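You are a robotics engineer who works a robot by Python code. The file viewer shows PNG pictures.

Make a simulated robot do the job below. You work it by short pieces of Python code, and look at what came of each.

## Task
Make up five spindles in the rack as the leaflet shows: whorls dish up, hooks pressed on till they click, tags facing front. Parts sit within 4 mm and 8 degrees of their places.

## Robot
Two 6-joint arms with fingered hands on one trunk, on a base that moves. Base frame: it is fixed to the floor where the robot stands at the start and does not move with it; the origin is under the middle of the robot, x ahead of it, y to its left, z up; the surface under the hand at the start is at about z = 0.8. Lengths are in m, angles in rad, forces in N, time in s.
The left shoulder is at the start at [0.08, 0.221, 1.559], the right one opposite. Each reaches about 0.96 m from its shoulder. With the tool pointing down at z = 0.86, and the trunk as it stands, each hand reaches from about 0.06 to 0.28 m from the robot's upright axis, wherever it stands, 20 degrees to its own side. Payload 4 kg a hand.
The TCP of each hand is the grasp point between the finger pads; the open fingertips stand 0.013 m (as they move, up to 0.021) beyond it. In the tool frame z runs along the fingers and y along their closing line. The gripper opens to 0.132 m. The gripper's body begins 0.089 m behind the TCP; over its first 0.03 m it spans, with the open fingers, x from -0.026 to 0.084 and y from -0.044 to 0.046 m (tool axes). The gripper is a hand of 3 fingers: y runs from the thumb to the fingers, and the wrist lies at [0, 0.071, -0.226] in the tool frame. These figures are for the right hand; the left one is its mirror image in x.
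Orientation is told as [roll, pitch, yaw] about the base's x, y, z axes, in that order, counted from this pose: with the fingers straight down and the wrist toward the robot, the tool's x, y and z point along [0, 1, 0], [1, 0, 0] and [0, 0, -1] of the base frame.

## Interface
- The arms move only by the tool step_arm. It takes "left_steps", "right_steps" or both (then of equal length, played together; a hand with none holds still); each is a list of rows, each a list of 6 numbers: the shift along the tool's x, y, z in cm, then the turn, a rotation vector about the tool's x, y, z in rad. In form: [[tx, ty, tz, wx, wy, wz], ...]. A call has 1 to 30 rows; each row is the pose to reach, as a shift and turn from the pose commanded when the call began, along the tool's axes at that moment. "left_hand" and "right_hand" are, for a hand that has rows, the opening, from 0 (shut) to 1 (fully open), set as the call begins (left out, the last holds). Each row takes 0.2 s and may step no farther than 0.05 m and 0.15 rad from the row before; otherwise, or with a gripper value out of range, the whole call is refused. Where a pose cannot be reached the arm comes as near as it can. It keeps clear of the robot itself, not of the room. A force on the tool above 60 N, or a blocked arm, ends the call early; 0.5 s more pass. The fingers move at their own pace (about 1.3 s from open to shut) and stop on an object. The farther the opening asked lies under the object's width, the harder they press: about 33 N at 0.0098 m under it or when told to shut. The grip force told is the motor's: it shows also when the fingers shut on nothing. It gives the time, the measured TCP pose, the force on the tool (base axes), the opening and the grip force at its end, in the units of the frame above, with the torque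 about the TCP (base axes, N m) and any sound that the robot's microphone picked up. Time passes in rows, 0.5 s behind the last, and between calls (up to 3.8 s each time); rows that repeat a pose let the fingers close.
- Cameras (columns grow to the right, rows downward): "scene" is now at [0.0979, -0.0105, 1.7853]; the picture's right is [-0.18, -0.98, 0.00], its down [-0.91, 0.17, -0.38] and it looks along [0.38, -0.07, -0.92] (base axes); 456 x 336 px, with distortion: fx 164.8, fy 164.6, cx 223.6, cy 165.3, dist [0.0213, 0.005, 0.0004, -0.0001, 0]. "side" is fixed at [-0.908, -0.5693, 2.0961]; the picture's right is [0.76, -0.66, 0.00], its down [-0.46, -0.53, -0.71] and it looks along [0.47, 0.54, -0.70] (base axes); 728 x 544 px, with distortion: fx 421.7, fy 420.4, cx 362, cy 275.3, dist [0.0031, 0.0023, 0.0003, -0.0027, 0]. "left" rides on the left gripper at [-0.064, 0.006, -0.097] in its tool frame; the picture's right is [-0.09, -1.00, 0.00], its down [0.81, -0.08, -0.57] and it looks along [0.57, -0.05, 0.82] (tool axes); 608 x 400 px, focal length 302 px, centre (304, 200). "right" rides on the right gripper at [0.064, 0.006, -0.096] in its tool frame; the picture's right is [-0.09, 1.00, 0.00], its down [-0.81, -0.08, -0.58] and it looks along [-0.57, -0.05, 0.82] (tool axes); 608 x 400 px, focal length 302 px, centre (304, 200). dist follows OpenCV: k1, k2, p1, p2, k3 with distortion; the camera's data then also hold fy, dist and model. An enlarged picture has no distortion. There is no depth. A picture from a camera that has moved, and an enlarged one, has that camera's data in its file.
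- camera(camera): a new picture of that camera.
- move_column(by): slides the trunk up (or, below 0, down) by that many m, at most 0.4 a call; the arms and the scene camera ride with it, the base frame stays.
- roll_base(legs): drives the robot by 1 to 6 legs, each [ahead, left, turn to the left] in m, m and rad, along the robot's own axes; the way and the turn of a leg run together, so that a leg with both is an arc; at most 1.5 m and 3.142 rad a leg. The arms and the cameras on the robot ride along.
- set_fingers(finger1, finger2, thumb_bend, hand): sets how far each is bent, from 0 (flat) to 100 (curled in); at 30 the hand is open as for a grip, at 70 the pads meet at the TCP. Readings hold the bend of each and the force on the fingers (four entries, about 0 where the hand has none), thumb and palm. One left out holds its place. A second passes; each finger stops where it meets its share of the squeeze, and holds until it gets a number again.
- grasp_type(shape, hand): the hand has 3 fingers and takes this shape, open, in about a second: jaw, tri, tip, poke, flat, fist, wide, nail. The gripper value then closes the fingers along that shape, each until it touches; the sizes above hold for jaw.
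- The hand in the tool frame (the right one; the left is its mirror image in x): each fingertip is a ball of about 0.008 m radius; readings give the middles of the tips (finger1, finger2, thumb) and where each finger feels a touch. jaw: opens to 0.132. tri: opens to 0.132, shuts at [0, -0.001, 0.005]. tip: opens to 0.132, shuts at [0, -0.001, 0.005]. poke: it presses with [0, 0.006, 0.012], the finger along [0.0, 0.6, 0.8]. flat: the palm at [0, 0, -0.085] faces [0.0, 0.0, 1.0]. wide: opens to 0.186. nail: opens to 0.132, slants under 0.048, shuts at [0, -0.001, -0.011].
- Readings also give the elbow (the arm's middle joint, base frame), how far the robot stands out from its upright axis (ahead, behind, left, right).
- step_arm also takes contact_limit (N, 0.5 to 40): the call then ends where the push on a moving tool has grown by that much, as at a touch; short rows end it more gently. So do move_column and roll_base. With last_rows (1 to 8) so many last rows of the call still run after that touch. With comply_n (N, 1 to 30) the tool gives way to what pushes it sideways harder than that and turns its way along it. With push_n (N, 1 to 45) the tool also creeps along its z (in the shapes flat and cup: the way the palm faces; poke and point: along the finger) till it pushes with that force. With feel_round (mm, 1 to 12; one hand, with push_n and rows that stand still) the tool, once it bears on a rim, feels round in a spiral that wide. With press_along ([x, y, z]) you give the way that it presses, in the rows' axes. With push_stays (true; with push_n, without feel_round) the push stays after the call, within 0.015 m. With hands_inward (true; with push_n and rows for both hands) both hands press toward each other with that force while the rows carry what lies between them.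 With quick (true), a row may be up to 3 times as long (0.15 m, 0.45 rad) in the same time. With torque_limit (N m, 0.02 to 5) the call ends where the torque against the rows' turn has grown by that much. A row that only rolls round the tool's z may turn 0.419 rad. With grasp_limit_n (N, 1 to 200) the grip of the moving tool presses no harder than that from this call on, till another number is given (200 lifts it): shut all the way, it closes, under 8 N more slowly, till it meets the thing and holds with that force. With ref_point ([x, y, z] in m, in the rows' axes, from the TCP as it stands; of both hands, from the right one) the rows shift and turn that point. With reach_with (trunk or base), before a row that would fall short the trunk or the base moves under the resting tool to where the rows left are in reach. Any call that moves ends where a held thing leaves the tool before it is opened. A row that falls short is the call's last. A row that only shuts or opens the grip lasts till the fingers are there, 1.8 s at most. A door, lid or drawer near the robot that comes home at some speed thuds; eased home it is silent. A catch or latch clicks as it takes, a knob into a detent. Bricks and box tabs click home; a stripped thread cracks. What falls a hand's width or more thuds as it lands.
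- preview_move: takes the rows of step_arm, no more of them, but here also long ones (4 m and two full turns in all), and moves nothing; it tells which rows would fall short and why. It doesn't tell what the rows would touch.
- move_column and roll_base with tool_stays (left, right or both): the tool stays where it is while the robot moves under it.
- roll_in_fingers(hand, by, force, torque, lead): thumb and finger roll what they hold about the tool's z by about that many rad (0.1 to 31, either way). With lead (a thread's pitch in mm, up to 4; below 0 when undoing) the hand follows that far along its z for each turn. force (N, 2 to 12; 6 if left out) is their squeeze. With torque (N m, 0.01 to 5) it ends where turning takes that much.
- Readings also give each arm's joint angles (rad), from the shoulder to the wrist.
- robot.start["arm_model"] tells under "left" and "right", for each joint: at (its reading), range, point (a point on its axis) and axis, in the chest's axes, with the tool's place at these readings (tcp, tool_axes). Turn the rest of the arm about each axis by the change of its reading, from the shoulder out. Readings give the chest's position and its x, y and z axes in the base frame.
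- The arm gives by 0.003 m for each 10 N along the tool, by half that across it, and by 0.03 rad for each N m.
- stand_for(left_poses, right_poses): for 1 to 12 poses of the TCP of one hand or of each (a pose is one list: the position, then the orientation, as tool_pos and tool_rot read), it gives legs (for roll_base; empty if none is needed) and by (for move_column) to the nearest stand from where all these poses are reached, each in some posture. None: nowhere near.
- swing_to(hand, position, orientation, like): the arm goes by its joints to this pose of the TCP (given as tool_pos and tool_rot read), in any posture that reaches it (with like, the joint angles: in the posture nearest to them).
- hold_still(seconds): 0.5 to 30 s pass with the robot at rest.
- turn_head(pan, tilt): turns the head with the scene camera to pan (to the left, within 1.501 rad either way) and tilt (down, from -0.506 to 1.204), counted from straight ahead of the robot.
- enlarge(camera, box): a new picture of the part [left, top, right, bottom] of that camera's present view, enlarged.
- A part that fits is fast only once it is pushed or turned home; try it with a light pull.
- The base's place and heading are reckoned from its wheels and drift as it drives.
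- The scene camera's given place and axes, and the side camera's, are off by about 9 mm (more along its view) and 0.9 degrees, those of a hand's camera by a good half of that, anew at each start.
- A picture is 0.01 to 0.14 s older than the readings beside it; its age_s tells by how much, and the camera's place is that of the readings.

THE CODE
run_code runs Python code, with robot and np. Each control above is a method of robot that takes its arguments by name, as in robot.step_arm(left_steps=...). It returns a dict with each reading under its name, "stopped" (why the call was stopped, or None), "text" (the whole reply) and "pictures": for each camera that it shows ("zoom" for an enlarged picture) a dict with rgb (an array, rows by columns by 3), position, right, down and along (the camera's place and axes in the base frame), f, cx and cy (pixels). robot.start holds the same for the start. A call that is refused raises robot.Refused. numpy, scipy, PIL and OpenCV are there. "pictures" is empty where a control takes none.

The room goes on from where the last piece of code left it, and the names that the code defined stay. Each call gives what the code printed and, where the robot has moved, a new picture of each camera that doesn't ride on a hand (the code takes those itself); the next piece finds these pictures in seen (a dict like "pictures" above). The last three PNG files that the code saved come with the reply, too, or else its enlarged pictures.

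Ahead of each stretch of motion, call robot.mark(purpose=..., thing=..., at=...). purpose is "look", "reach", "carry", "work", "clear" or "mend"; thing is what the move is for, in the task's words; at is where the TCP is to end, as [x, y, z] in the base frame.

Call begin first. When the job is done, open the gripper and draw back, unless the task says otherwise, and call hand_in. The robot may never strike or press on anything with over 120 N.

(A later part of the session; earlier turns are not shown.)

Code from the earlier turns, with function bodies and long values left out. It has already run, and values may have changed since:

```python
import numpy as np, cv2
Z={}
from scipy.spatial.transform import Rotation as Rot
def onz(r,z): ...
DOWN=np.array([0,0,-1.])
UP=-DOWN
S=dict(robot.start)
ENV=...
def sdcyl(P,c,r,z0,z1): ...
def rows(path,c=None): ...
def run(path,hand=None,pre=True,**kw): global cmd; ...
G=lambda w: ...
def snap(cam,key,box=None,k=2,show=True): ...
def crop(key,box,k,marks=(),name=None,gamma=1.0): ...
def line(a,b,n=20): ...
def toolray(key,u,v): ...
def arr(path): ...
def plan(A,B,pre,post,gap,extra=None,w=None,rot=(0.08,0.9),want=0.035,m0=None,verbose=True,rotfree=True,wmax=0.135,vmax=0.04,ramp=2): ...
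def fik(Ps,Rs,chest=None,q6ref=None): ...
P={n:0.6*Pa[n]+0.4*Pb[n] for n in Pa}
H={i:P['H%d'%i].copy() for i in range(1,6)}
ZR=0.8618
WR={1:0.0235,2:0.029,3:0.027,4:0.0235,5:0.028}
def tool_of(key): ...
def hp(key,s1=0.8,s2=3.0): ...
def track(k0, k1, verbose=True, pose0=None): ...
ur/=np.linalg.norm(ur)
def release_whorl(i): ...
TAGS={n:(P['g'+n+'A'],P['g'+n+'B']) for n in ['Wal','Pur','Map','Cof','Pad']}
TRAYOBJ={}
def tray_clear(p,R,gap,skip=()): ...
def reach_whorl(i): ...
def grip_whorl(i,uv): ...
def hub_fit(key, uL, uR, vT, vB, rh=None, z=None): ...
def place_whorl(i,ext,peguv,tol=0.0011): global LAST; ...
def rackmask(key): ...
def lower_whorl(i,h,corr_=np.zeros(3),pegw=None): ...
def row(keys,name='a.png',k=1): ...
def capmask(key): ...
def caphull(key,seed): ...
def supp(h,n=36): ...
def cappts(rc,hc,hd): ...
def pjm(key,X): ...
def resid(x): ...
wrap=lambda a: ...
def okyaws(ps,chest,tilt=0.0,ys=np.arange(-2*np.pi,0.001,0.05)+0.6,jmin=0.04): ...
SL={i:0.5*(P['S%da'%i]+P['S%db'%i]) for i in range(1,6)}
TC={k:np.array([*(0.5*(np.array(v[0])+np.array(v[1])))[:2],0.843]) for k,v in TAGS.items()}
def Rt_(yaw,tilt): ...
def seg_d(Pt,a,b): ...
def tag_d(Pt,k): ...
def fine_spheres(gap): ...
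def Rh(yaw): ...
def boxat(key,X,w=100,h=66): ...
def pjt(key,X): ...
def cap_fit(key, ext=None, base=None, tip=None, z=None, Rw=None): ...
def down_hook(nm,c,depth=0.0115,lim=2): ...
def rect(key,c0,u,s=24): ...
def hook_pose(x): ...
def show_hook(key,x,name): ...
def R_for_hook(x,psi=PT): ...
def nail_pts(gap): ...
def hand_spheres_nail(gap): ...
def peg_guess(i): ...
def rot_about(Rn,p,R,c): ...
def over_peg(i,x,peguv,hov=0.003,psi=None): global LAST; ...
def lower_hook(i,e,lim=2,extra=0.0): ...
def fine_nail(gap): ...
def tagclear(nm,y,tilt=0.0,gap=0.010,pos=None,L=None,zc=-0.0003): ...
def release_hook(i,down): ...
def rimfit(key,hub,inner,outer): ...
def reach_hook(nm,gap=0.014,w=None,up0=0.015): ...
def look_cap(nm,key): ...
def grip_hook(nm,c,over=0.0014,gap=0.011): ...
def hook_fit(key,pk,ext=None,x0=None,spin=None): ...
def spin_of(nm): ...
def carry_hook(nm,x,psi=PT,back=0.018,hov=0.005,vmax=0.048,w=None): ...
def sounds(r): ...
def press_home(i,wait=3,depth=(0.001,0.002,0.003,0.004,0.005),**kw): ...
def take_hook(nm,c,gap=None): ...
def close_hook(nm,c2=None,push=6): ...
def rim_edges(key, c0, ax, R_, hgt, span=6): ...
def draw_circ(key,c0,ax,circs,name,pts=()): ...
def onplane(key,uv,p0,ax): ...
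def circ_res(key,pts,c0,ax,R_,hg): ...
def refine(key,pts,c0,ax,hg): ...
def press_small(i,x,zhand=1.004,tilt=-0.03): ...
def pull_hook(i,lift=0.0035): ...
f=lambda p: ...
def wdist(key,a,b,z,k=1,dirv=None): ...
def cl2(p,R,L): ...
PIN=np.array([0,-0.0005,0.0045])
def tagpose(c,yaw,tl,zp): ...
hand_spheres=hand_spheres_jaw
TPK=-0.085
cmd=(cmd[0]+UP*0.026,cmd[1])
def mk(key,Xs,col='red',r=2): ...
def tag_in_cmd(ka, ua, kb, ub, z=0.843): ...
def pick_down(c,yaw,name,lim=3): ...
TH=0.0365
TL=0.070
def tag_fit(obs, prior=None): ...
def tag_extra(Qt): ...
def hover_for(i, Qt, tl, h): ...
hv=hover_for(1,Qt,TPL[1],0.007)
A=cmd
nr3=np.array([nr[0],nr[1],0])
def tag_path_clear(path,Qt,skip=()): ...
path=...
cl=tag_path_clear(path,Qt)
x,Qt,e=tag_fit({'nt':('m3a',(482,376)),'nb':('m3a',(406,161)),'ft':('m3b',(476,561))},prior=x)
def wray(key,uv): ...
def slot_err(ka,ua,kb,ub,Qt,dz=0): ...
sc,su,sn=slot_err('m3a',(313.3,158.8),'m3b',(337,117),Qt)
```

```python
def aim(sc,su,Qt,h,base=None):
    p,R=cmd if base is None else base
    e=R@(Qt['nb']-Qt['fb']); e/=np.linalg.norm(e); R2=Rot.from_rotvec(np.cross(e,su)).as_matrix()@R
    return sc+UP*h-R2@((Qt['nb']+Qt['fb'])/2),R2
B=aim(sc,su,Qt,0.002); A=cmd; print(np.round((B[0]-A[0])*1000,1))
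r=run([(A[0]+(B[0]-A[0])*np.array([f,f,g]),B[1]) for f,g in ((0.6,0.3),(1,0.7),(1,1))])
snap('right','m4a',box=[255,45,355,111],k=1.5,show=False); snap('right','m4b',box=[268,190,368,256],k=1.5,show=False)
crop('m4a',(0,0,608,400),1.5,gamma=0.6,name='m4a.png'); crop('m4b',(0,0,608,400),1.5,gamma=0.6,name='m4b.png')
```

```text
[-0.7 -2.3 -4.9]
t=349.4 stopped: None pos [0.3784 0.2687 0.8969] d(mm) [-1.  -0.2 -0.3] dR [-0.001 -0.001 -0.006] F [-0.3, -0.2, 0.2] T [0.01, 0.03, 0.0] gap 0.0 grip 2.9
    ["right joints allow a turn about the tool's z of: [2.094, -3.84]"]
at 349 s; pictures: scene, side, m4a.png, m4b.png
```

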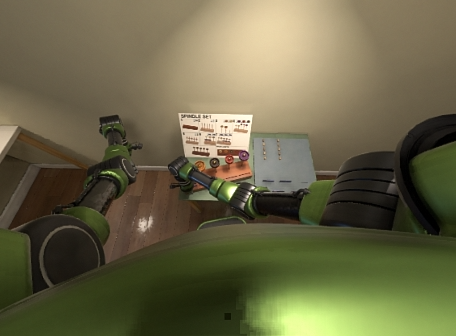

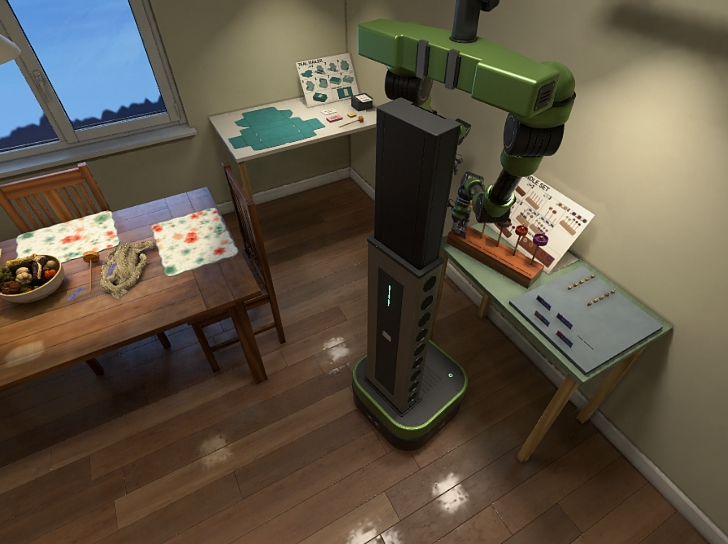

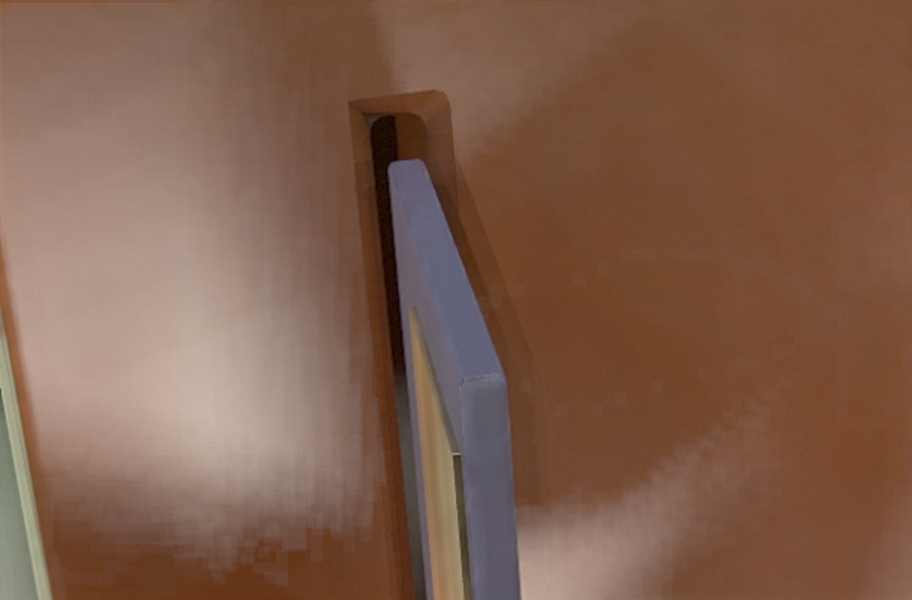

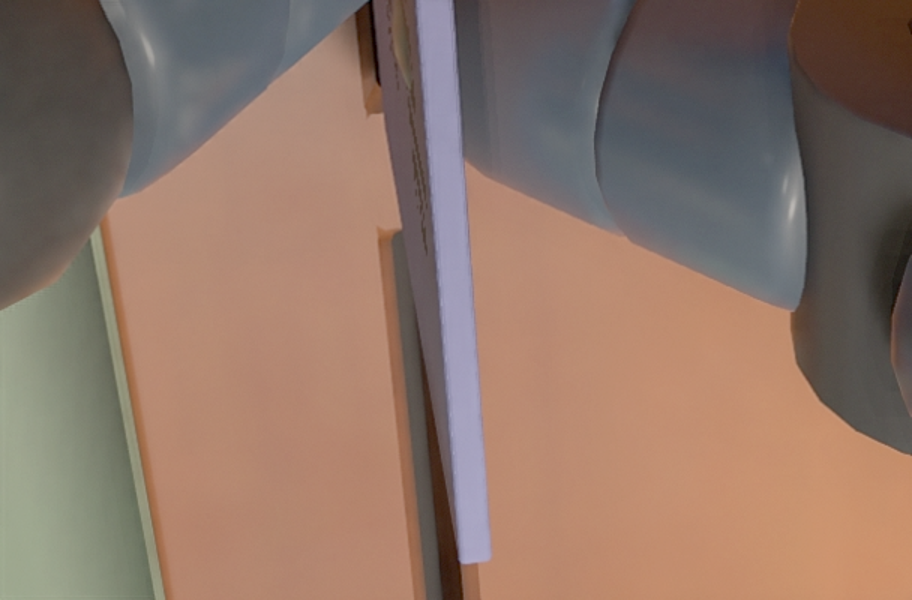

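```python
def slot_err(ka,ua,kb,ub,Qt,dz=0,hw=0.0024):
    a=onz(wray(ka,ua),ZR+dz); b=onz(wray(kb,ub),ZR+dz); u=(a-b)/np.linalg.norm(a-b); n=np.array([u[1],-u[0],0])
    a2=a+n*hw; b2=b+n*hw; p,R=Z[ka]['cmd']; nb=p+R@Qt['nb']; fb=p+R@Qt['fb']
    print('len %.1f yaw %.3f'%(np.linalg.norm(a-b)*1000,np.arctan2(-u[0],u[1])),'near: gap to outer end %.1f, across %.1f, h %.1f | far: gap %.1f across %.1f h %.1f'%tuple(1000*np.array([(a2-nb)@u,(nb-a2)@n,nb[2]-ZR,(fb-b2)@u,(fb-b2)@n,fb[2]-ZR])))
    return (a2+b2)/2,u,n
for dz in (0,-0.001,-0.002): sc,su,sn=slot_err('m4a',(349,102),'m4b',(366,116),Qt,dz); print(sc)
print(np.linalg.norm(onz(wray('m4a',(349,102)),ZR)-onz(wray('m4a',(447,90)),ZR)))
# spacing check: near corner of slot 1 to near corner of slot 2 should be 82 mm
for dz in (0,-0.001,-0.002): print(np.linalg.norm(onz(wray('m4a',(349,102)),ZR+dz)-onz(wray('m4b',(378,231)),ZR+dz)),np.linalg.norm(onz(wray('m3a',(313.3,158.8)),ZR+dz)-onz(wray('m3b',(347,230)),ZR+dz)))
```

```text
len 73.0 yaw 0.073 near: gap to outer end 2.3, across -0.4, h 2.0 | far: gap 0.6 across -0.8 h 2.0
[0.3846 0.2697 0.8618]
len 73.5 yaw 0.073 near: gap to outer end 2.2, across -0.6, h 2.0 | far: gap 1.3 across -1.0 h 2.0
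[0.3848 0.2693 0.8608]
len 74.1 yaw 0.073 near: gap to outer end 2.0, across -0.7, h 2.0 | far: gap 2.1 across -1.1 h 2.0
[0.385  0.2688 0.8598]
0.004430619754005861
0.08168895249860313 0.08195795550592824
0.08231023576399532 0.08255889325177264
0.08293151902938753 0.08315983099761697
at 349 s; pictures: none, as the robot has not moved
```

```python
def insert_tag(sc,su,sn,Qt,depth=0.009,lim=2.5,up=0.8):
    A=cmd; B=aim(sc,su,Qt,0.0005); R=B[1]
    bot=R@((Qt['nb']+Qt['fb'])/2); top=R@((Qt['nt']+Qt['ft'])/2); lean=(bot-top)@sn/TH
    side=lean*0.028*up
    path=[(B[0]+UP*max(0,(A[0]-B[0])[2]*0.45),R),B,(B[0]+DOWN*0.0025,R)]+[(B[0]+DOWN*(0.0025+f*(depth-0.002))+sn*side*f,R) for f in (0.35,0.7,1)]
    print('lean %.3f side %.1f'%(lean,side*1000),{k:round(v*1000,1) for k,v in cl2(*path[-1],hand_spheres(0.012)).items() if v<0.02})
    return run(path,contact_limit=lim)
sc,su,sn=slot_err('m4a',(349,102),'m4b',(366,116),Qt,-0.0003); sc[2]=ZR
r=insert_tag(sc,su,sn,Qt)
print(S['right_fingertips'],S['right_finger forces'])
snap('right','m5a',box=[255,45,355,111],k=1.5,show=False); snap('right','m5b',box=[268,190,368,256],k=1.5,show=False)
crop('m5a',(0,0,608,400),1.5,gamma=0.6,name='m5a.png'); crop('m5b',(0,0,608,400),1.5,gamma=0.6,name='m5b.png')
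```

```text
len 73.1 yaw 0.073 near: gap to outer end 2.3, across -0.5, h 2.0 | far: gap 0.8 across -0.9 h 2.0
lean 0.107 side 2.4 {'sh1': 12.9, 'wh1': 10.4, 'rack': 8.3}
t=351.0 stopped: None pos [0.382  0.2698 0.8851] d(mm) [-0.4 -0.  -1.1] dR [-0.002 -0.    -0.002] F [0.6, -0.1, -0.3] T [-0.06, 0.03, 0.01] gap 0.0 grip 3.2
    ["right joints allow a turn about the tool's z of: [2.094, -3.84]"]
[[0.0122, 0.0082, 0.0054], [-0.0127, 0.0062, 0.0058], [-0.0001, -0.0068, 0.0048]] [2.2, 2.3, 0.1, 0.1, 4.6, 0.0]
at 351 s; pictures: scene, side, m5a.png, m5b.png
```

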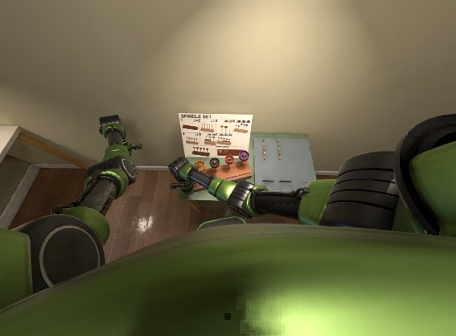

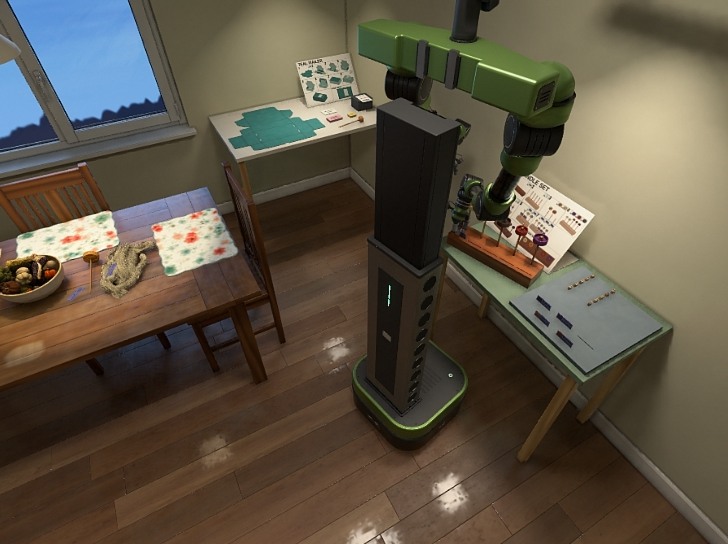

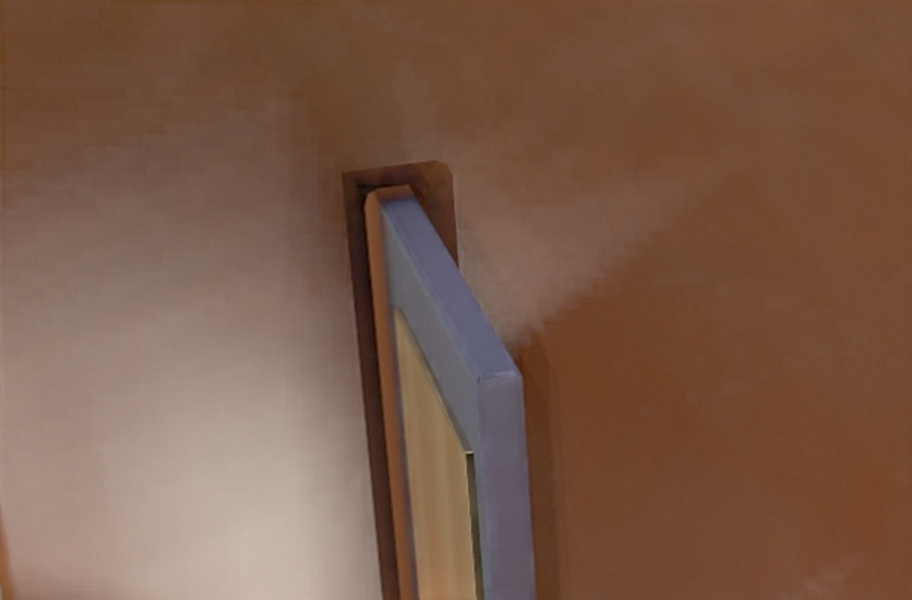

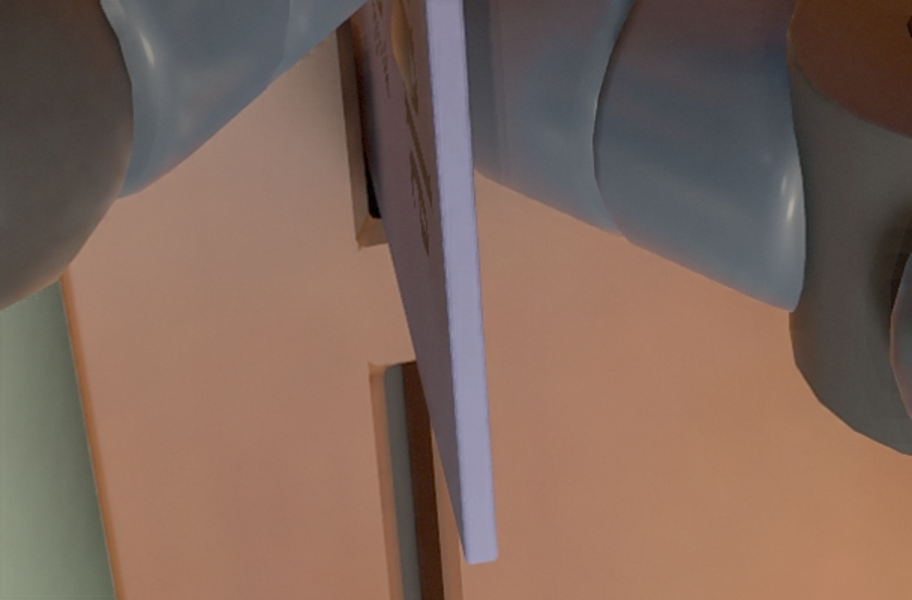

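```python
robot.mark(purpose='clear',thing='maple tag',at=list(map(float,cmd[0]+UP*0.025)))
r=run([cmd],hand=G(0.014))
snap('right','m6a',box=[255,45,355,111],k=1.5,show=False); snap('right','m6b',box=[268,190,368,256],k=1.5,show=False)
crop('m6a',(0,0,608,400),1.5,gamma=0.6,name='m6a.png'); crop('m6b',(0,0,608,400),1.5,gamma=0.6,name='m6b.png')
snap('side','m6s',box=[440,205,500,250],k=1.2)
```

```text
t=352.2 stopped: None pos [0.3824 0.2698 0.8854] d(mm) [ 0.  -0.  -0.8] dR [-0.002 -0.    -0.002] F [0.4, -0.5, -0.6] T [-0.03, 0.04, 0.01] gap 0.0137 grip 0.0
    ["right joints allow a turn about the tool's z of: [2.094, -3.84]"]
at 352 s; pictures: scene, side, m6a.png, m6b.png, m6s.png
```

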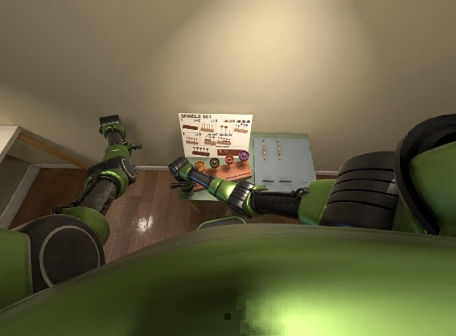

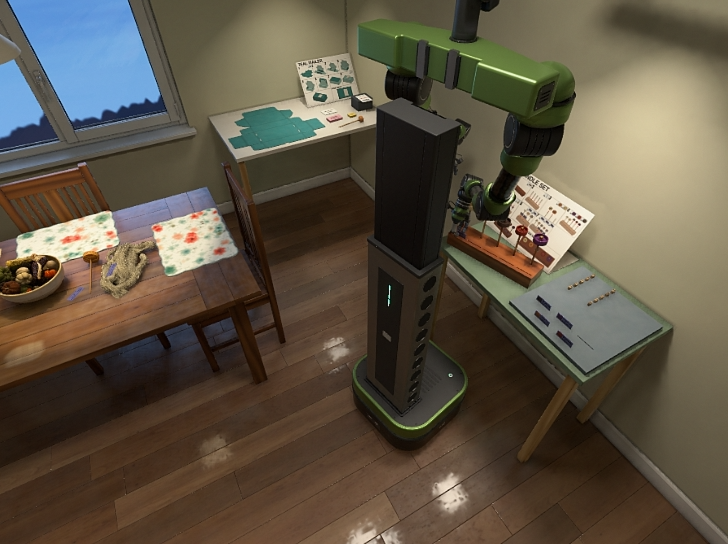

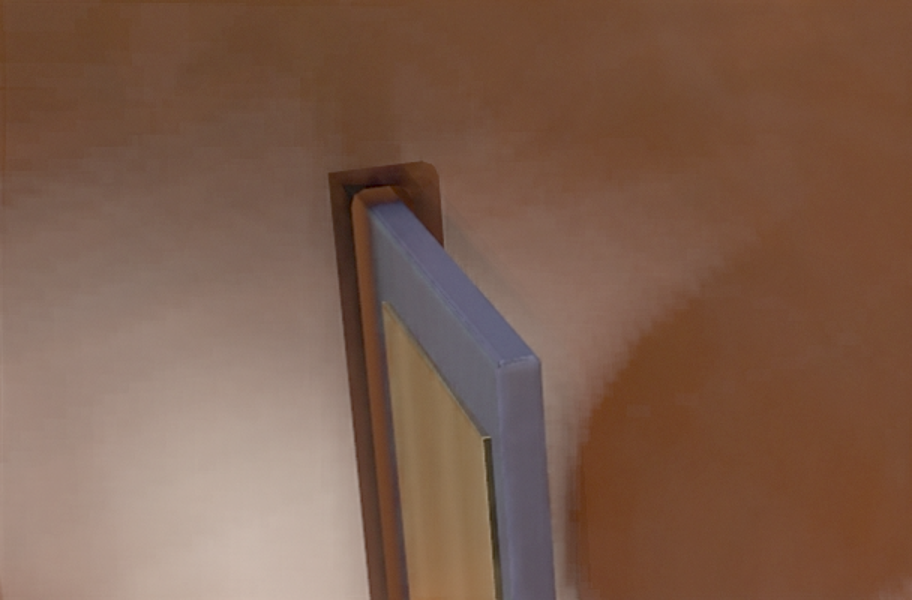

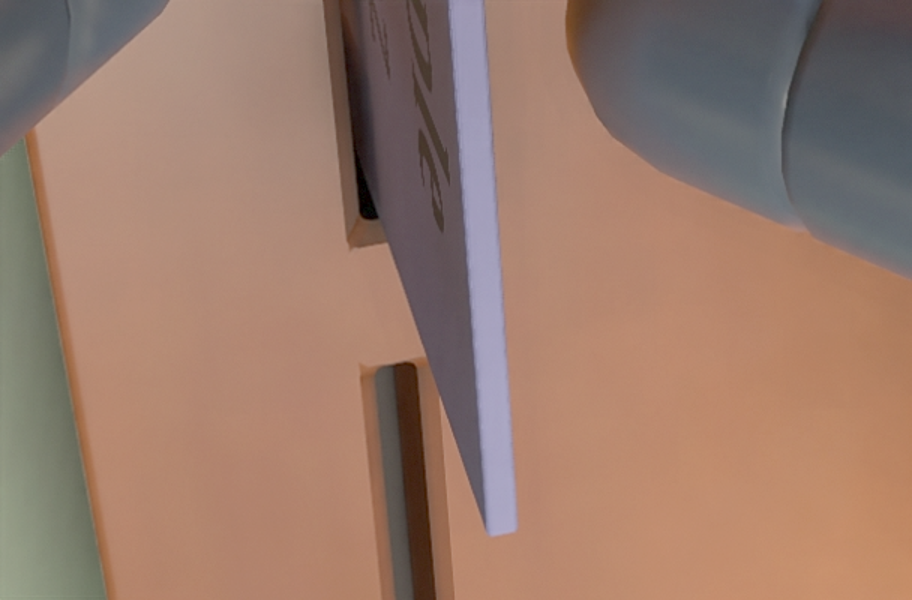

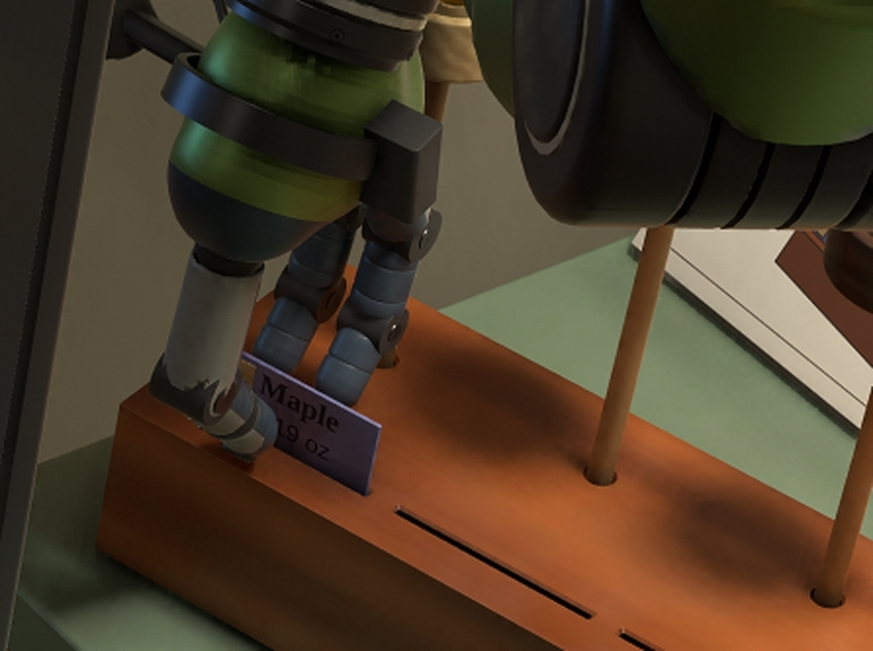

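```python
def seated(ka,ut,uo,kb,uf,ub):
    a=onz(wray(ka,uo),ZR); b=onz(wray(kb,ub),ZR); u=(a-b)/np.linalg.norm(a-b); n=np.array([u[1],-u[0],0]); c=(a+b)/2+n*0.0023
    zs=np.linspace(0.88,0.895,151); L=[np.linalg.norm(onz(wray(ka,ut),z)-onz(wray(kb,uf),z)) for z in zs]; z=zs[np.argmin(np.abs(np.array(L)-TL))]
    t1,t2=onz(wray(ka,ut),z),onz(wray(kb,uf),z)
    print('slot len %.1f top above rack %.1f, top across %.1f %.1f, along %.1f'%(np.linalg.norm(a-b)*1000,(z-ZR)*1000,(t1-c)@n*1000,(t2-c)@n*1000,((t1+t2)/2-c)@u*1000))
seated('m6a',(519,361),(329,173),'m6b',(503,533),(350,249))
seated('m5a',(500,374),(342,172),'m5b',(483,560),(359,248))
def placed_d(i):
    a=SL[i]+ur*0.035; b=SL[i]-ur*0.035
    return lambda Pt: np.hypot(np.maximum(seg_d(Pt,a,b)-0.002,0),np.maximum(Pt[:,2]-0.889,0))
TRAYOBJ['put1']=placed_d(1)
gC=tagpose(TC['Cof'],-0.214,TPK,0.835); A=cmd; B=(gC[0]+UP*0.022,gC[1])
def away_clear(path,gap=0.016,skip=()):
    D=[cmd]+list(path); dense=[q for a,b in zip(D[:-1],D[1:]) for q in line(a,b,6)]
    L=hand_spheres(gap); o={}
    for p,R in dense:
        Pt=p+L[:,:3]@R.T
        for k,f in TRAYOBJ.items():
            if k not in skip: o[k]=min(o.get(k,9),float((f(Pt)-L[:,3]).min()))
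        for k,v in cl2(p,R,L).items():
            if k!='rack': o[k]=min(o.get(k,9),v)
        o['rack']=min(o.get('rack',9),float((ENV['rack'](Pt)-L[:,3]).min()))
    return {k:round(v*1000,1) for k,v in o.items() if v<0.03}
def away(A,B):
    z=-A[1][:,2]
    return plan(A,B,[A[0]+UP*0.05-nr3*0.002,A[0]+UP*0.06-nr3*0.01],[B[0]+UP*0.035],0.016,want=0.025,vmax=0.042,ramp=2.5)
path=away(A,B); print(away_clear(path)); Ps,Rs=arr(path); print(np.round(Ps,3))
```

```text
slot len 73.2 top above rack 25.7, top across 0.1 0.3, along -0.1
slot len 73.2 top above rack 27.3, top across -1.5 -1.6, along -0.0
rows 17 elbow 0.016 jm 0.07 dq 0.20 qend [ 0.6  -0.17 -0.    1.5  -0.23 -1.9  -0.4 ] {'rack': 0.045, 'trayparts': 0.017, 'sp1': 0.017, 'sp2': 0.03}
{'tagCof': 10.4, 'put1': 3.6, 'sh1': 12.1, 'wh1': 5.3, 'rack': 7.7}
[[ 0.382  0.27   0.894]
 [ 0.377  0.266  0.911]
 [ 0.363  0.244  0.92 ]
 [ 0.345  0.209  0.918]
 [ 0.331  0.171  0.913]
 [ 0.319  0.133  0.908]
 [ 0.31   0.094  0.902]
 [ 0.304  0.054  0.897]
 [ 0.298  0.015  0.893]
 [ 0.295 -0.025  0.889]
 [ 0.292 -0.065  0.886]
 [ 0.29  -0.106  0.884]
 [ 0.287 -0.146  0.882]
 [ 0.284 -0.186  0.88 ]
 [ 0.28  -0.219  0.876]
 [ 0.275 -0.236  0.869]
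 [ 0.273 -0.239  0.862]]
at 352 s; pictures: none, as the robot has not moved
```

```python
def retime2(dense,vfun,wmax=0.135,ramp=2.0):
    ds=[max(np.linalg.norm(dense[i+1][0]-dense[i][0])/vfun(dense[i][0]),np.linalg.norm(Rot.from_matrix(dense[i][1].T@dense[i+1][1]).as_rotvec())/wmax,1e-9) for i in range(len(dense)-1)]
    s=np.concatenate([[0],np.cumsum(ds)]); n=int(np.ceil(s[-1])); out=[]
    for t in np.linspace(0,s[-1],n+1)[1:]:
        i=min(np.searchsorted(s,t,side='right')-1,len(ds)-1); a=np.clip((t-s[i])/ds[i],0,1)
        out.append((dense[i][0]*(1-a)+dense[i+1][0]*a, dense[i][1]@Rot.from_rotvec(a*Rot.from_matrix(dense[i][1].T@dense[i+1][1]).as_rotvec()).as_matrix()))
    out[-1]=dense[-1]; return out
def flow(A,A1,B1,B,pre,post,gap,extra=None,v0=0.004,v1=0.004,vmax=0.042,want=0.025):
    # straight start A->A1, planned middle, straight end B1->B; speed eased at both ends
    mid=plan(A1,B1,pre,post,gap,extra=extra,want=want,vmax=0.004,wmax=0.02,verbose=False)
    dense=line(A,A1,12)+mid+line(B1,B,12)[1:]
    vf=lambda p:min(vmax,v0+0.42*np.linalg.norm(p-A[0]),v1+0.36*np.linalg.norm(p-B[0]))
    path=retime2(dense,vf); Ps,Rs=arr(path); Q,E,W,eb,jm=fik(Ps,Rs,q6ref=S['right_joint angles'][6])
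    print('rows',len(path),'elbow %.3f jm %.2f dq %.2f'%(eb.min(),jm.min(),np.abs(np.diff(Q,axis=0)).max()))
    return path
def to_tag(name):
    A=cmd; B=tagpose(TC[name],-0.214,TPK,0.835); z=-A[1][:,2]; A1=(A[0]+z*0.016,A[1]); B1=(B[0]+UP*0.018,B[1])
    return flow(A,A1,B1,B,[A1[0]+z*0.045,A1[0]+z*0.045-nr3*0.005],[B1[0]+UP*0.05,B1[0]+UP*0.035],0.016)
path=to_tag('Cof'); print(away_clear(path)); Ps,Rs=arr(path); print(np.round(Ps,3)); print(robot.preview_move(right_steps=rows(path))['text'])
```

```text
rows 23 elbow 0.017 jm 0.07 dq 0.20
{'tagWal': 26.0, 'tagPur': 25.4, 'tagCof': 5.9, 'put1': 2.7, 'sh1': 12.1, 'wh1': 4.9, 'wh2': 26.4, 'rack': 7.7}
[[ 0.382  0.27   0.891]
 [ 0.38   0.27   0.897]
 [ 0.378  0.269  0.907]
 [ 0.374  0.266  0.92 ]
 [ 0.365  0.249  0.922]
 [ 0.359  0.226  0.916]
 [ 0.352  0.197  0.908]
 [ 0.345  0.158  0.899]
 [ 0.339  0.118  0.892]
 [ 0.333  0.078  0.887]
 [ 0.328  0.037  0.884]
 [ 0.322 -0.004  0.883]
 [ 0.316 -0.044  0.883]
 [ 0.31  -0.085  0.884]
 [ 0.303 -0.125  0.885]
 [ 0.295 -0.165  0.887]
 [ 0.288 -0.195  0.887]
 [ 0.281 -0.219  0.884]
 [ 0.275 -0.235  0.876]
 [ 0.273 -0.239  0.862]
 [ 0.273 -0.239  0.852]
 [ 0.273 -0.239  0.845]
 [ 0.273 -0.239  0.84 ]]
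every row is in reach
right fingertips at the last pose, as now bent (base frame): [[0.291, -0.23, 0.836], [0.285, -0.254, 0.836], [0.258, -0.235, 0.834]]
at 352 s; pictures: scene, side
```

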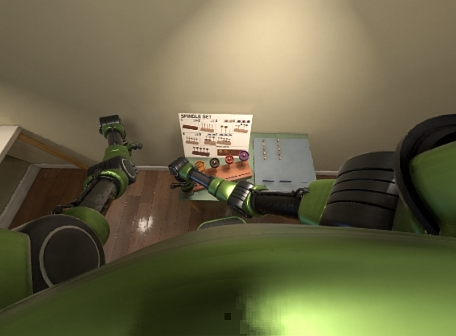

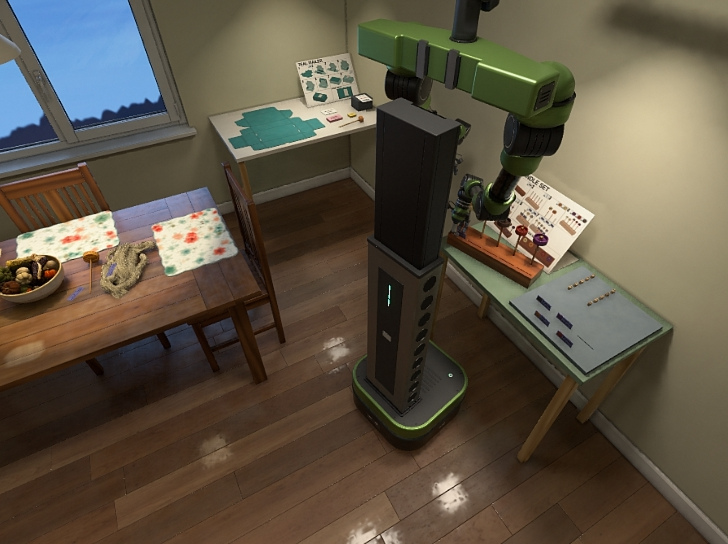

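```python
L=hand_spheres(0.014)
for k,(p,R) in enumerate([cmd]+path[:12]):
    Pt=p+L[:,:3]@R.T; d=sdcyl(Pt,H[1],WR[1],0.983,1.006)-L[:,3]; j=d.argmin()
    print(k,np.round(p,3),'tilt %.2f'%np.arcsin(R[:,2]@nr3),'wh1 %.1f'%(d[j]*1000),np.round(L[j],3),'rack %.1f'%((ENV['rack'](Pt)-L[:,3]).min()*1000),'put %.1f'%((TRAYOBJ['put1'](Pt)-L[:,3]).min()*1000))
```

```text
0 [0.382 0.27  0.886] tilt 0.19 wh1 10.4 [ 0.     0.018 -0.112  0.028] rack 7.9 put 2.9
1 [0.382 0.27  0.891] tilt 0.19 wh1 11.2 [ 0.     0.018 -0.112  0.028] rack 12.3 put 2.0
2 [0.38  0.27  0.897] tilt 0.19 wh1 8.7 [-0.012  0.038 -0.065  0.012] rack 19.0 put 2.6
3 [0.378 0.269 0.907] tilt 0.19 wh1 5.2 [ 0.012  0.038 -0.065  0.012] rack 29.0 put 9.1
4 [0.374 0.266 0.92 ] tilt 0.19 wh1 7.3 [ 0.012  0.042 -0.041  0.012] rack 42.6 put 20.8
5 [0.365 0.249 0.922] tilt 0.21 wh1 13.8 [ 0.012  0.042 -0.041  0.012] rack 46.5 put 22.6
6 [0.359 0.226 0.916] tilt 0.23 wh1 29.3 [ 0.012  0.042 -0.041  0.012] rack 43.3 put 19.0
7 [0.352 0.197 0.908] tilt 0.25 wh1 53.2 [ 0.012  0.042 -0.041  0.012] rack 35.4 put 26.7
8 [0.345 0.158 0.899] tilt 0.27 wh1 86.4 [ 0.012  0.038 -0.065  0.012] rack 29.4 put 55.3
9 [0.339 0.118 0.892] tilt 0.28 wh1 109.2 [ 0.     0.071 -0.226  0.064] rack 28.4 put 91.6
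10 [0.333 0.078 0.887] tilt 0.29 wh1 131.3 [ 0.     0.071 -0.226  0.064] rack 31.5 put 123.8
11 [0.328 0.037 0.884] tilt 0.29 wh1 159.3 [ 0.     0.071 -0.226  0.064] rack 36.4 put 149.7
12 [ 0.322 -0.004  0.883] tilt 0.29 wh1 191.9 [ 0.     0.071 -0.226  0.064] rack 42.1 put 181.0
at 352 s; pictures: none, as the robot has not moved
```

```python
def to_tag(name):
    A=cmd; B=tagpose(TC[name],-0.214,TPK,0.835); R1=A[1]@Rot.from_rotvec([-0.06,0,0]).as_matrix()
    A1=(A[0]+A[1]@PIN+UP*0.015-nr3*0.0012-R1@PIN,R1); z=-R1[:,2]; B1=(B[0]+UP*0.018,B[1])
    return flow(A,A1,B1,B,[A1[0]+z*0.04,A1[0]+z*0.04-nr3*0.012],[B1[0]+UP*0.05,B1[0]+UP*0.035],0.016)
path=to_tag('Cof'); cl=away_clear(path,0.014); print(cl)
assert min(v for k,v in cl.items() if k.startswith('wh'))>7
robot.mark(purpose='reach',thing='coffee tree tag',at=list(map(float,path[-1][0])))
r=run(path,hand=G(0.014))
snap('right','c1',k=2,show=False)
crop('c1',(0,0,608,400),2,marks=mk('c1',list(TAGS['Cof'])),name='c1.png')
snap('side','c1s',box=[440,190,560,280],k=1.5)
```

```text
rows 23 elbow 0.018 jm 0.07 dq 0.20
{'tagWal': 26.7, 'tagPur': 26.2, 'tagCof': 4.9, 'put1': 2.4, 'sh1': 12.5, 'wh1': 7.9, 'wh2': 27.1, 'rack': 7.9}
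t=357.2 stopped: None pos [ 0.2729 -0.2394  0.8388] d(mm) [-0.5 -0.4 -0.7] dR [0.001 0.001 0.   ] F [-0.7, 0.0, 0.1] T [0.01, 0.0, 0.01] gap 0.0137 grip 0.1
    ["right joints allow a turn about the tool's z of: [3.142, -2.094]"]
at 357 s; pictures: scene, side, c1.png, c1s.png
```

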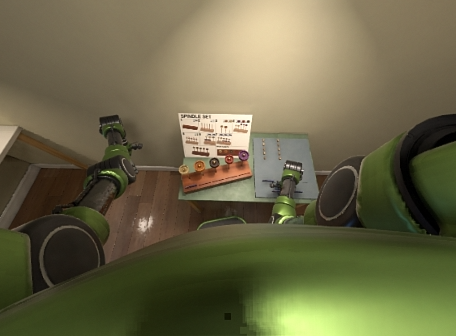

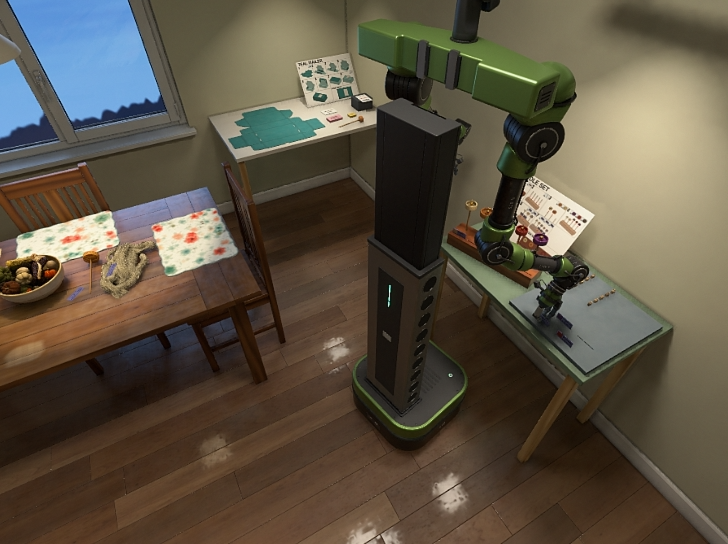

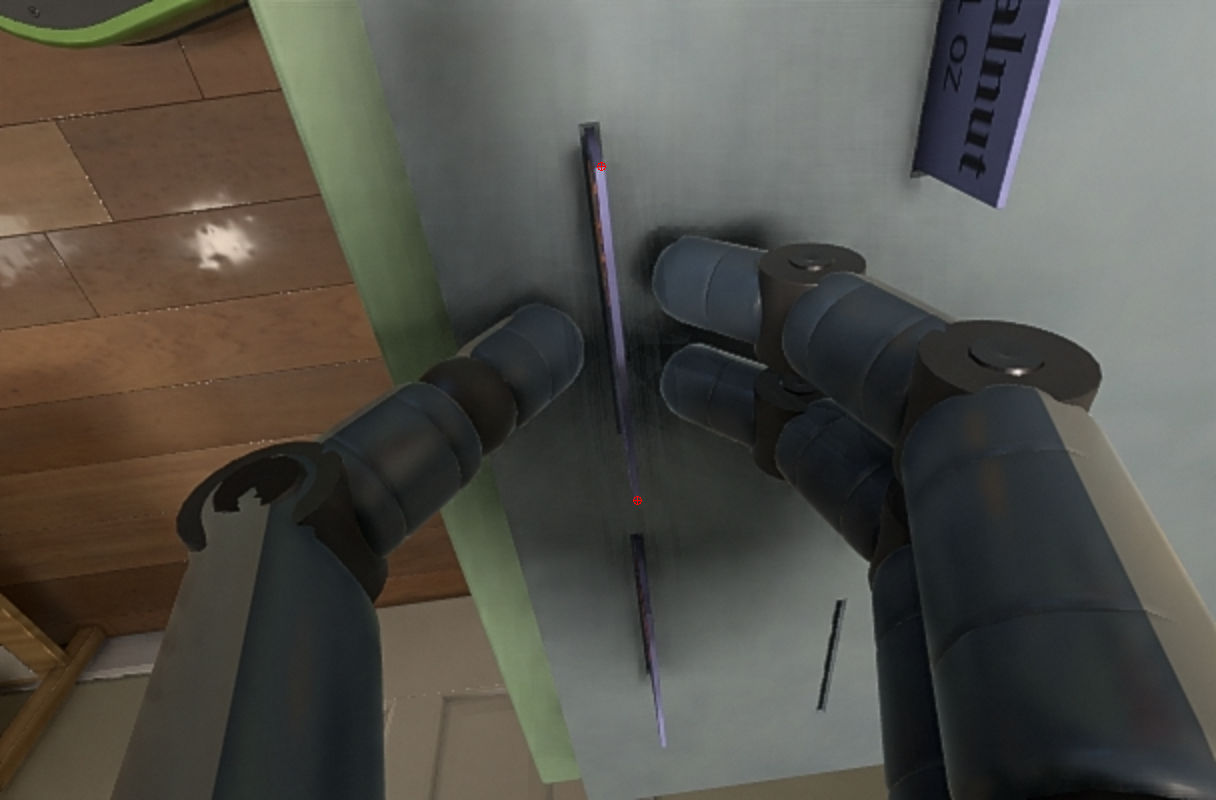

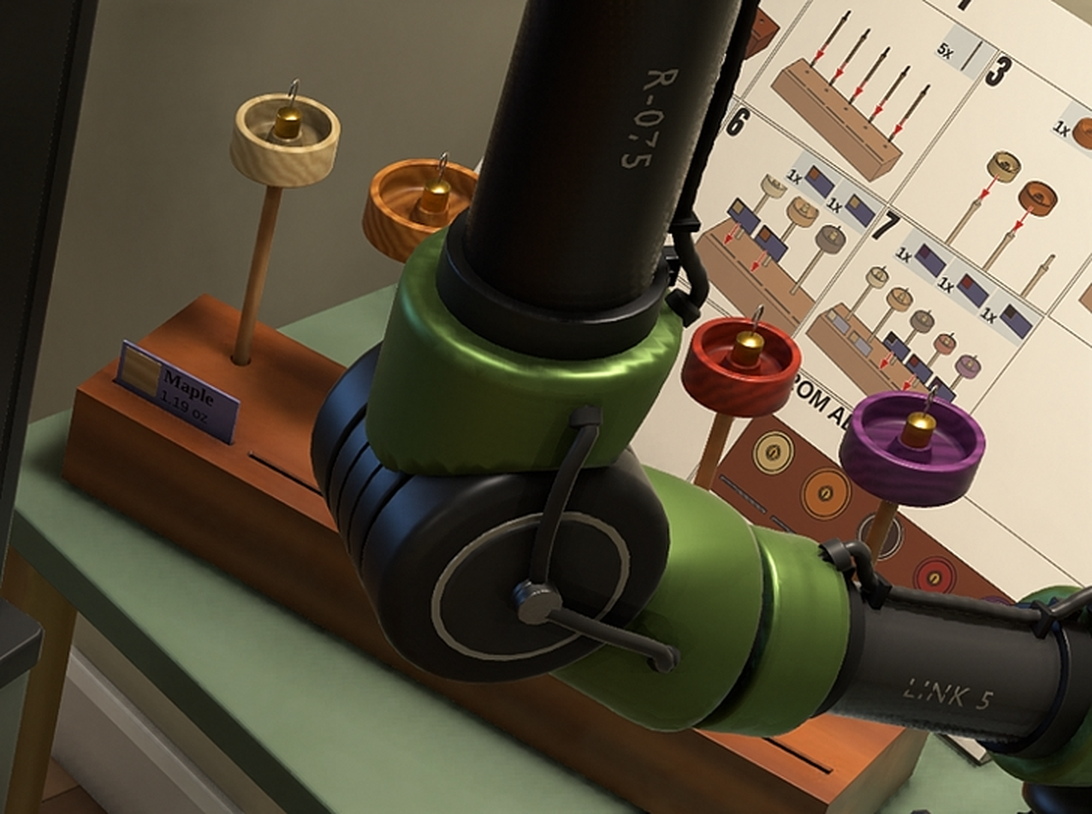

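```python
BA=[255,45,355,111]; BB=[268,200,368,266]
def two(key,g=0.7):
    snap('right',key+'a',box=BA,k=1.5,show=False); snap('right',key+'b',box=BB,k=1.5,show=False)
    crop(key+'a',(0,0,608,400),1.5,gamma=g,name=key+'a.png'); crop(key+'b',(0,0,608,400),1.5,gamma=g,name=key+'b.png')
r=run([cmd],hand=0,grasp_limit_n=3)
print(S['right_fingertips'],S['right_finger forces'])
two('c2')
```

```text
t=358.9 stopped: None pos [ 0.2729 -0.2393  0.8386] d(mm) [-0.5 -0.3 -0.9] dR [0.001 0.001 0.   ] F [-0.1, 0.0, -0.2] T [0.0, -0.02, -0.03] gap 0.0 grip 3.2
    ["right joints allow a turn about the tool's z of: [3.142, -2.094]"]
[[0.0122, 0.0065, 0.0054], [-0.0123, 0.0073, 0.0062], [0.0002, -0.0083, 0.0043]] [1.9, 2.0, 0.1, 0.0, 3.9, 0.0]
at 359 s; pictures: scene, side, c2a.png, c2b.png
```

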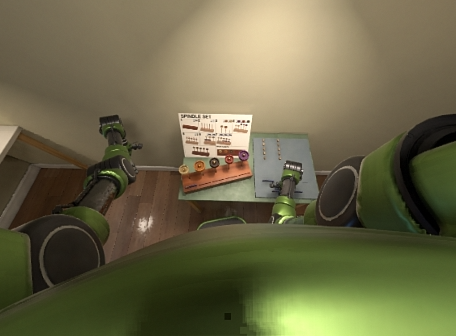

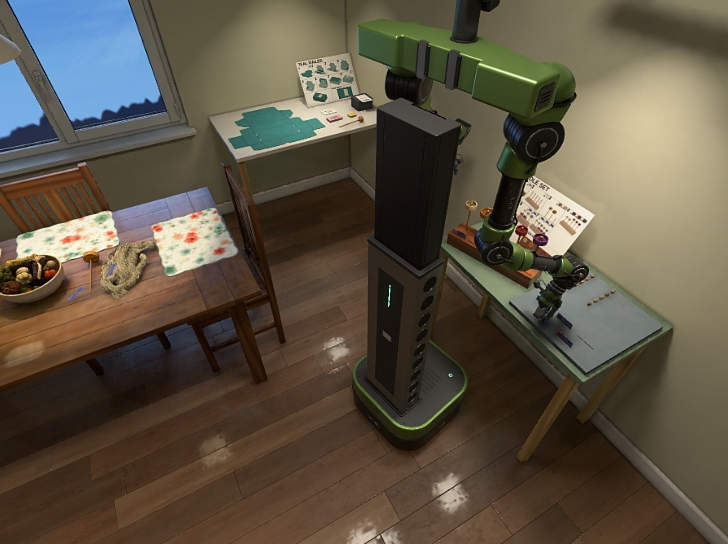

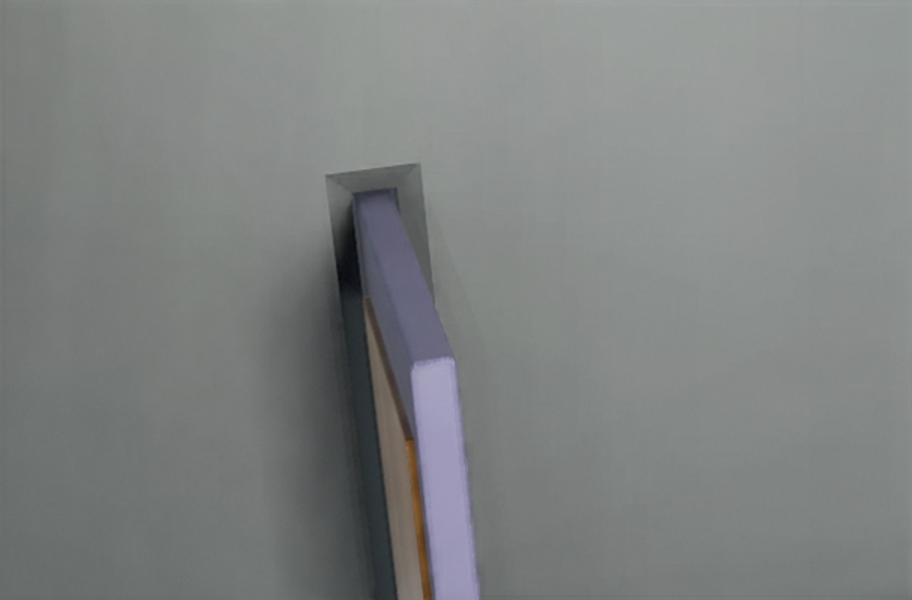

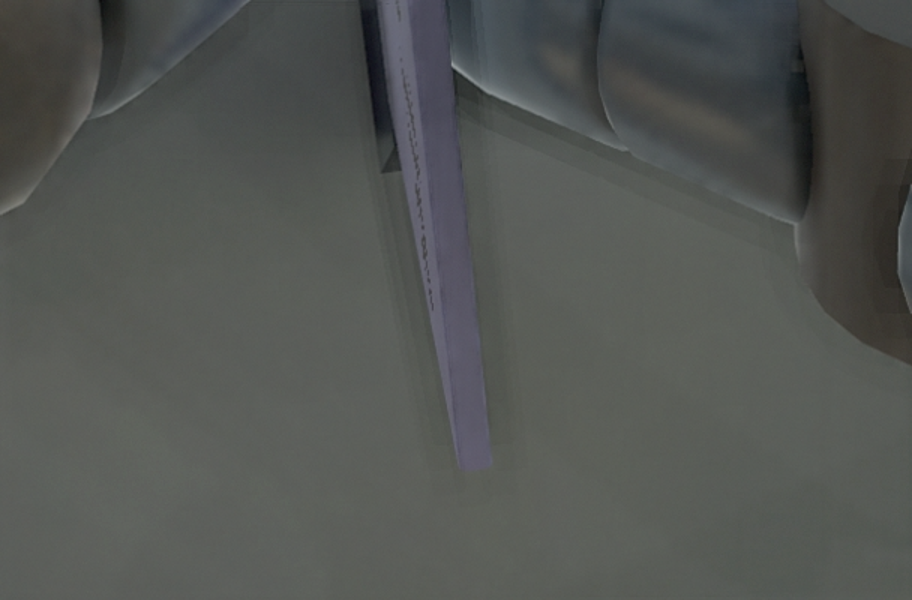

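```python
XT0=np.array([-0.0004,0.0011,-0.0028,0.085,0,0.0])
x,Qt,e=tag_fit({'nt':('c2a',(433,359)),'ft':('c2b',(476,468))},prior=XT0); print(np.round(x,4),{k:np.round(v*1000,1) for k,v in Qt.items()},e)
TPL={1:-0.19,2:-0.24,3:-0.23,4:-0.21,5:-0.24}
def carry_path(i,Qt,off=np.zeros(3),h=0.004):
    A=cmd; A1=(A[0]+UP*0.016,A[1]); B=hover_for(i,Qt,TPL[i],h); B=(B[0]+off,B[1]); z=-B[1][:,2]; B1=(B[0]+z*0.006,B[1])
    return flow(A,A1,B1,B,[A1[0]+UP*0.05,A1[0]+UP*0.05],[B1[0]+UP*0.02-nr3*0.04,B1[0]+z*0.014-nr3*0.004],0.002,extra=tag_extra(Qt),v0=0.003,v1=0.003)
TRAYOBJ.pop('tagCof',None)
path=carry_path(2,Qt,off=-ur*0.001); cl=tag_path_clear(path,Qt); print(cl); Ps,Rs=arr(path); print(np.round(Ps,3))
```

```text
[ 0.0003  0.0005 -0.0031  0.0841 -0.007  -0.0031] {'nt': array([35.3,  0.4, -2.9]), 'nb': array([35. , -2.6, 33.5]), 'ft': array([-34.7,   0.7,  -3.4]), 'fb': array([-34.9,  -2.4,  33. ])} 0.35521335790323805
rows 22 elbow 0.024 jm 0.07 dq 0.19
{'tagWal': 31.1, 'tagPur': 30.6, 'put1': 9.1, 'sh2': 20.0, 'wh2': 7.0, 'rack': 1.8}
[[ 0.273 -0.239  0.843]
 [ 0.273 -0.239  0.848]
 [ 0.273 -0.239  0.855]
 [ 0.274 -0.239  0.866]
 [ 0.276 -0.234  0.881]
 [ 0.284 -0.215  0.885]
 [ 0.294 -0.189  0.884]
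 [ 0.304 -0.154  0.882]
 [ 0.314 -0.114  0.882]
 [ 0.322 -0.074  0.884]
 [ 0.328 -0.034  0.887]
 [ 0.334  0.007  0.892]
 [ 0.34   0.047  0.898]
 [ 0.346  0.087  0.905]
 [ 0.352  0.121  0.91 ]
 [ 0.358  0.146  0.913]
 [ 0.364  0.164  0.914]
 [ 0.37   0.176  0.913]
 [ 0.376  0.184  0.911]
 [ 0.382  0.187  0.907]
 [ 0.384  0.187  0.902]
 [ 0.385  0.187  0.899]]
at 359 s; pictures: none, as the robot has not moved
```

```python
robot.mark(purpose='carry',thing='coffee tree tag',at=list(map(float,path[-1][0]-UP*0.014)))
r=run(path); print(S['right_fingertips'],S['right_finger forces'])
BB=[268,190,368,256]
two('c3',0.6)
```

```text
t=364.4 stopped: None pos [0.383  0.1889 0.8984] d(mm) [-1.7  1.4 -0.3] dR [0.003 0.001 0.002] F [-0.6, -0.1, 0.1] T [-0.02, 0.01, 0.04] gap 0.0 grip 3.3
    ["right joints allow a turn about the tool's z of: [2.269, -3.84]"]
[[0.0122, 0.0065, 0.0054], [-0.0124, 0.0071, 0.0052], [0.0002, -0.0083, 0.0043]] [1.5, 1.7, 0.0, 0.0, 3.4, 0.0]
at 364 s; pictures: scene, side, c3a.png, c3b.png
```

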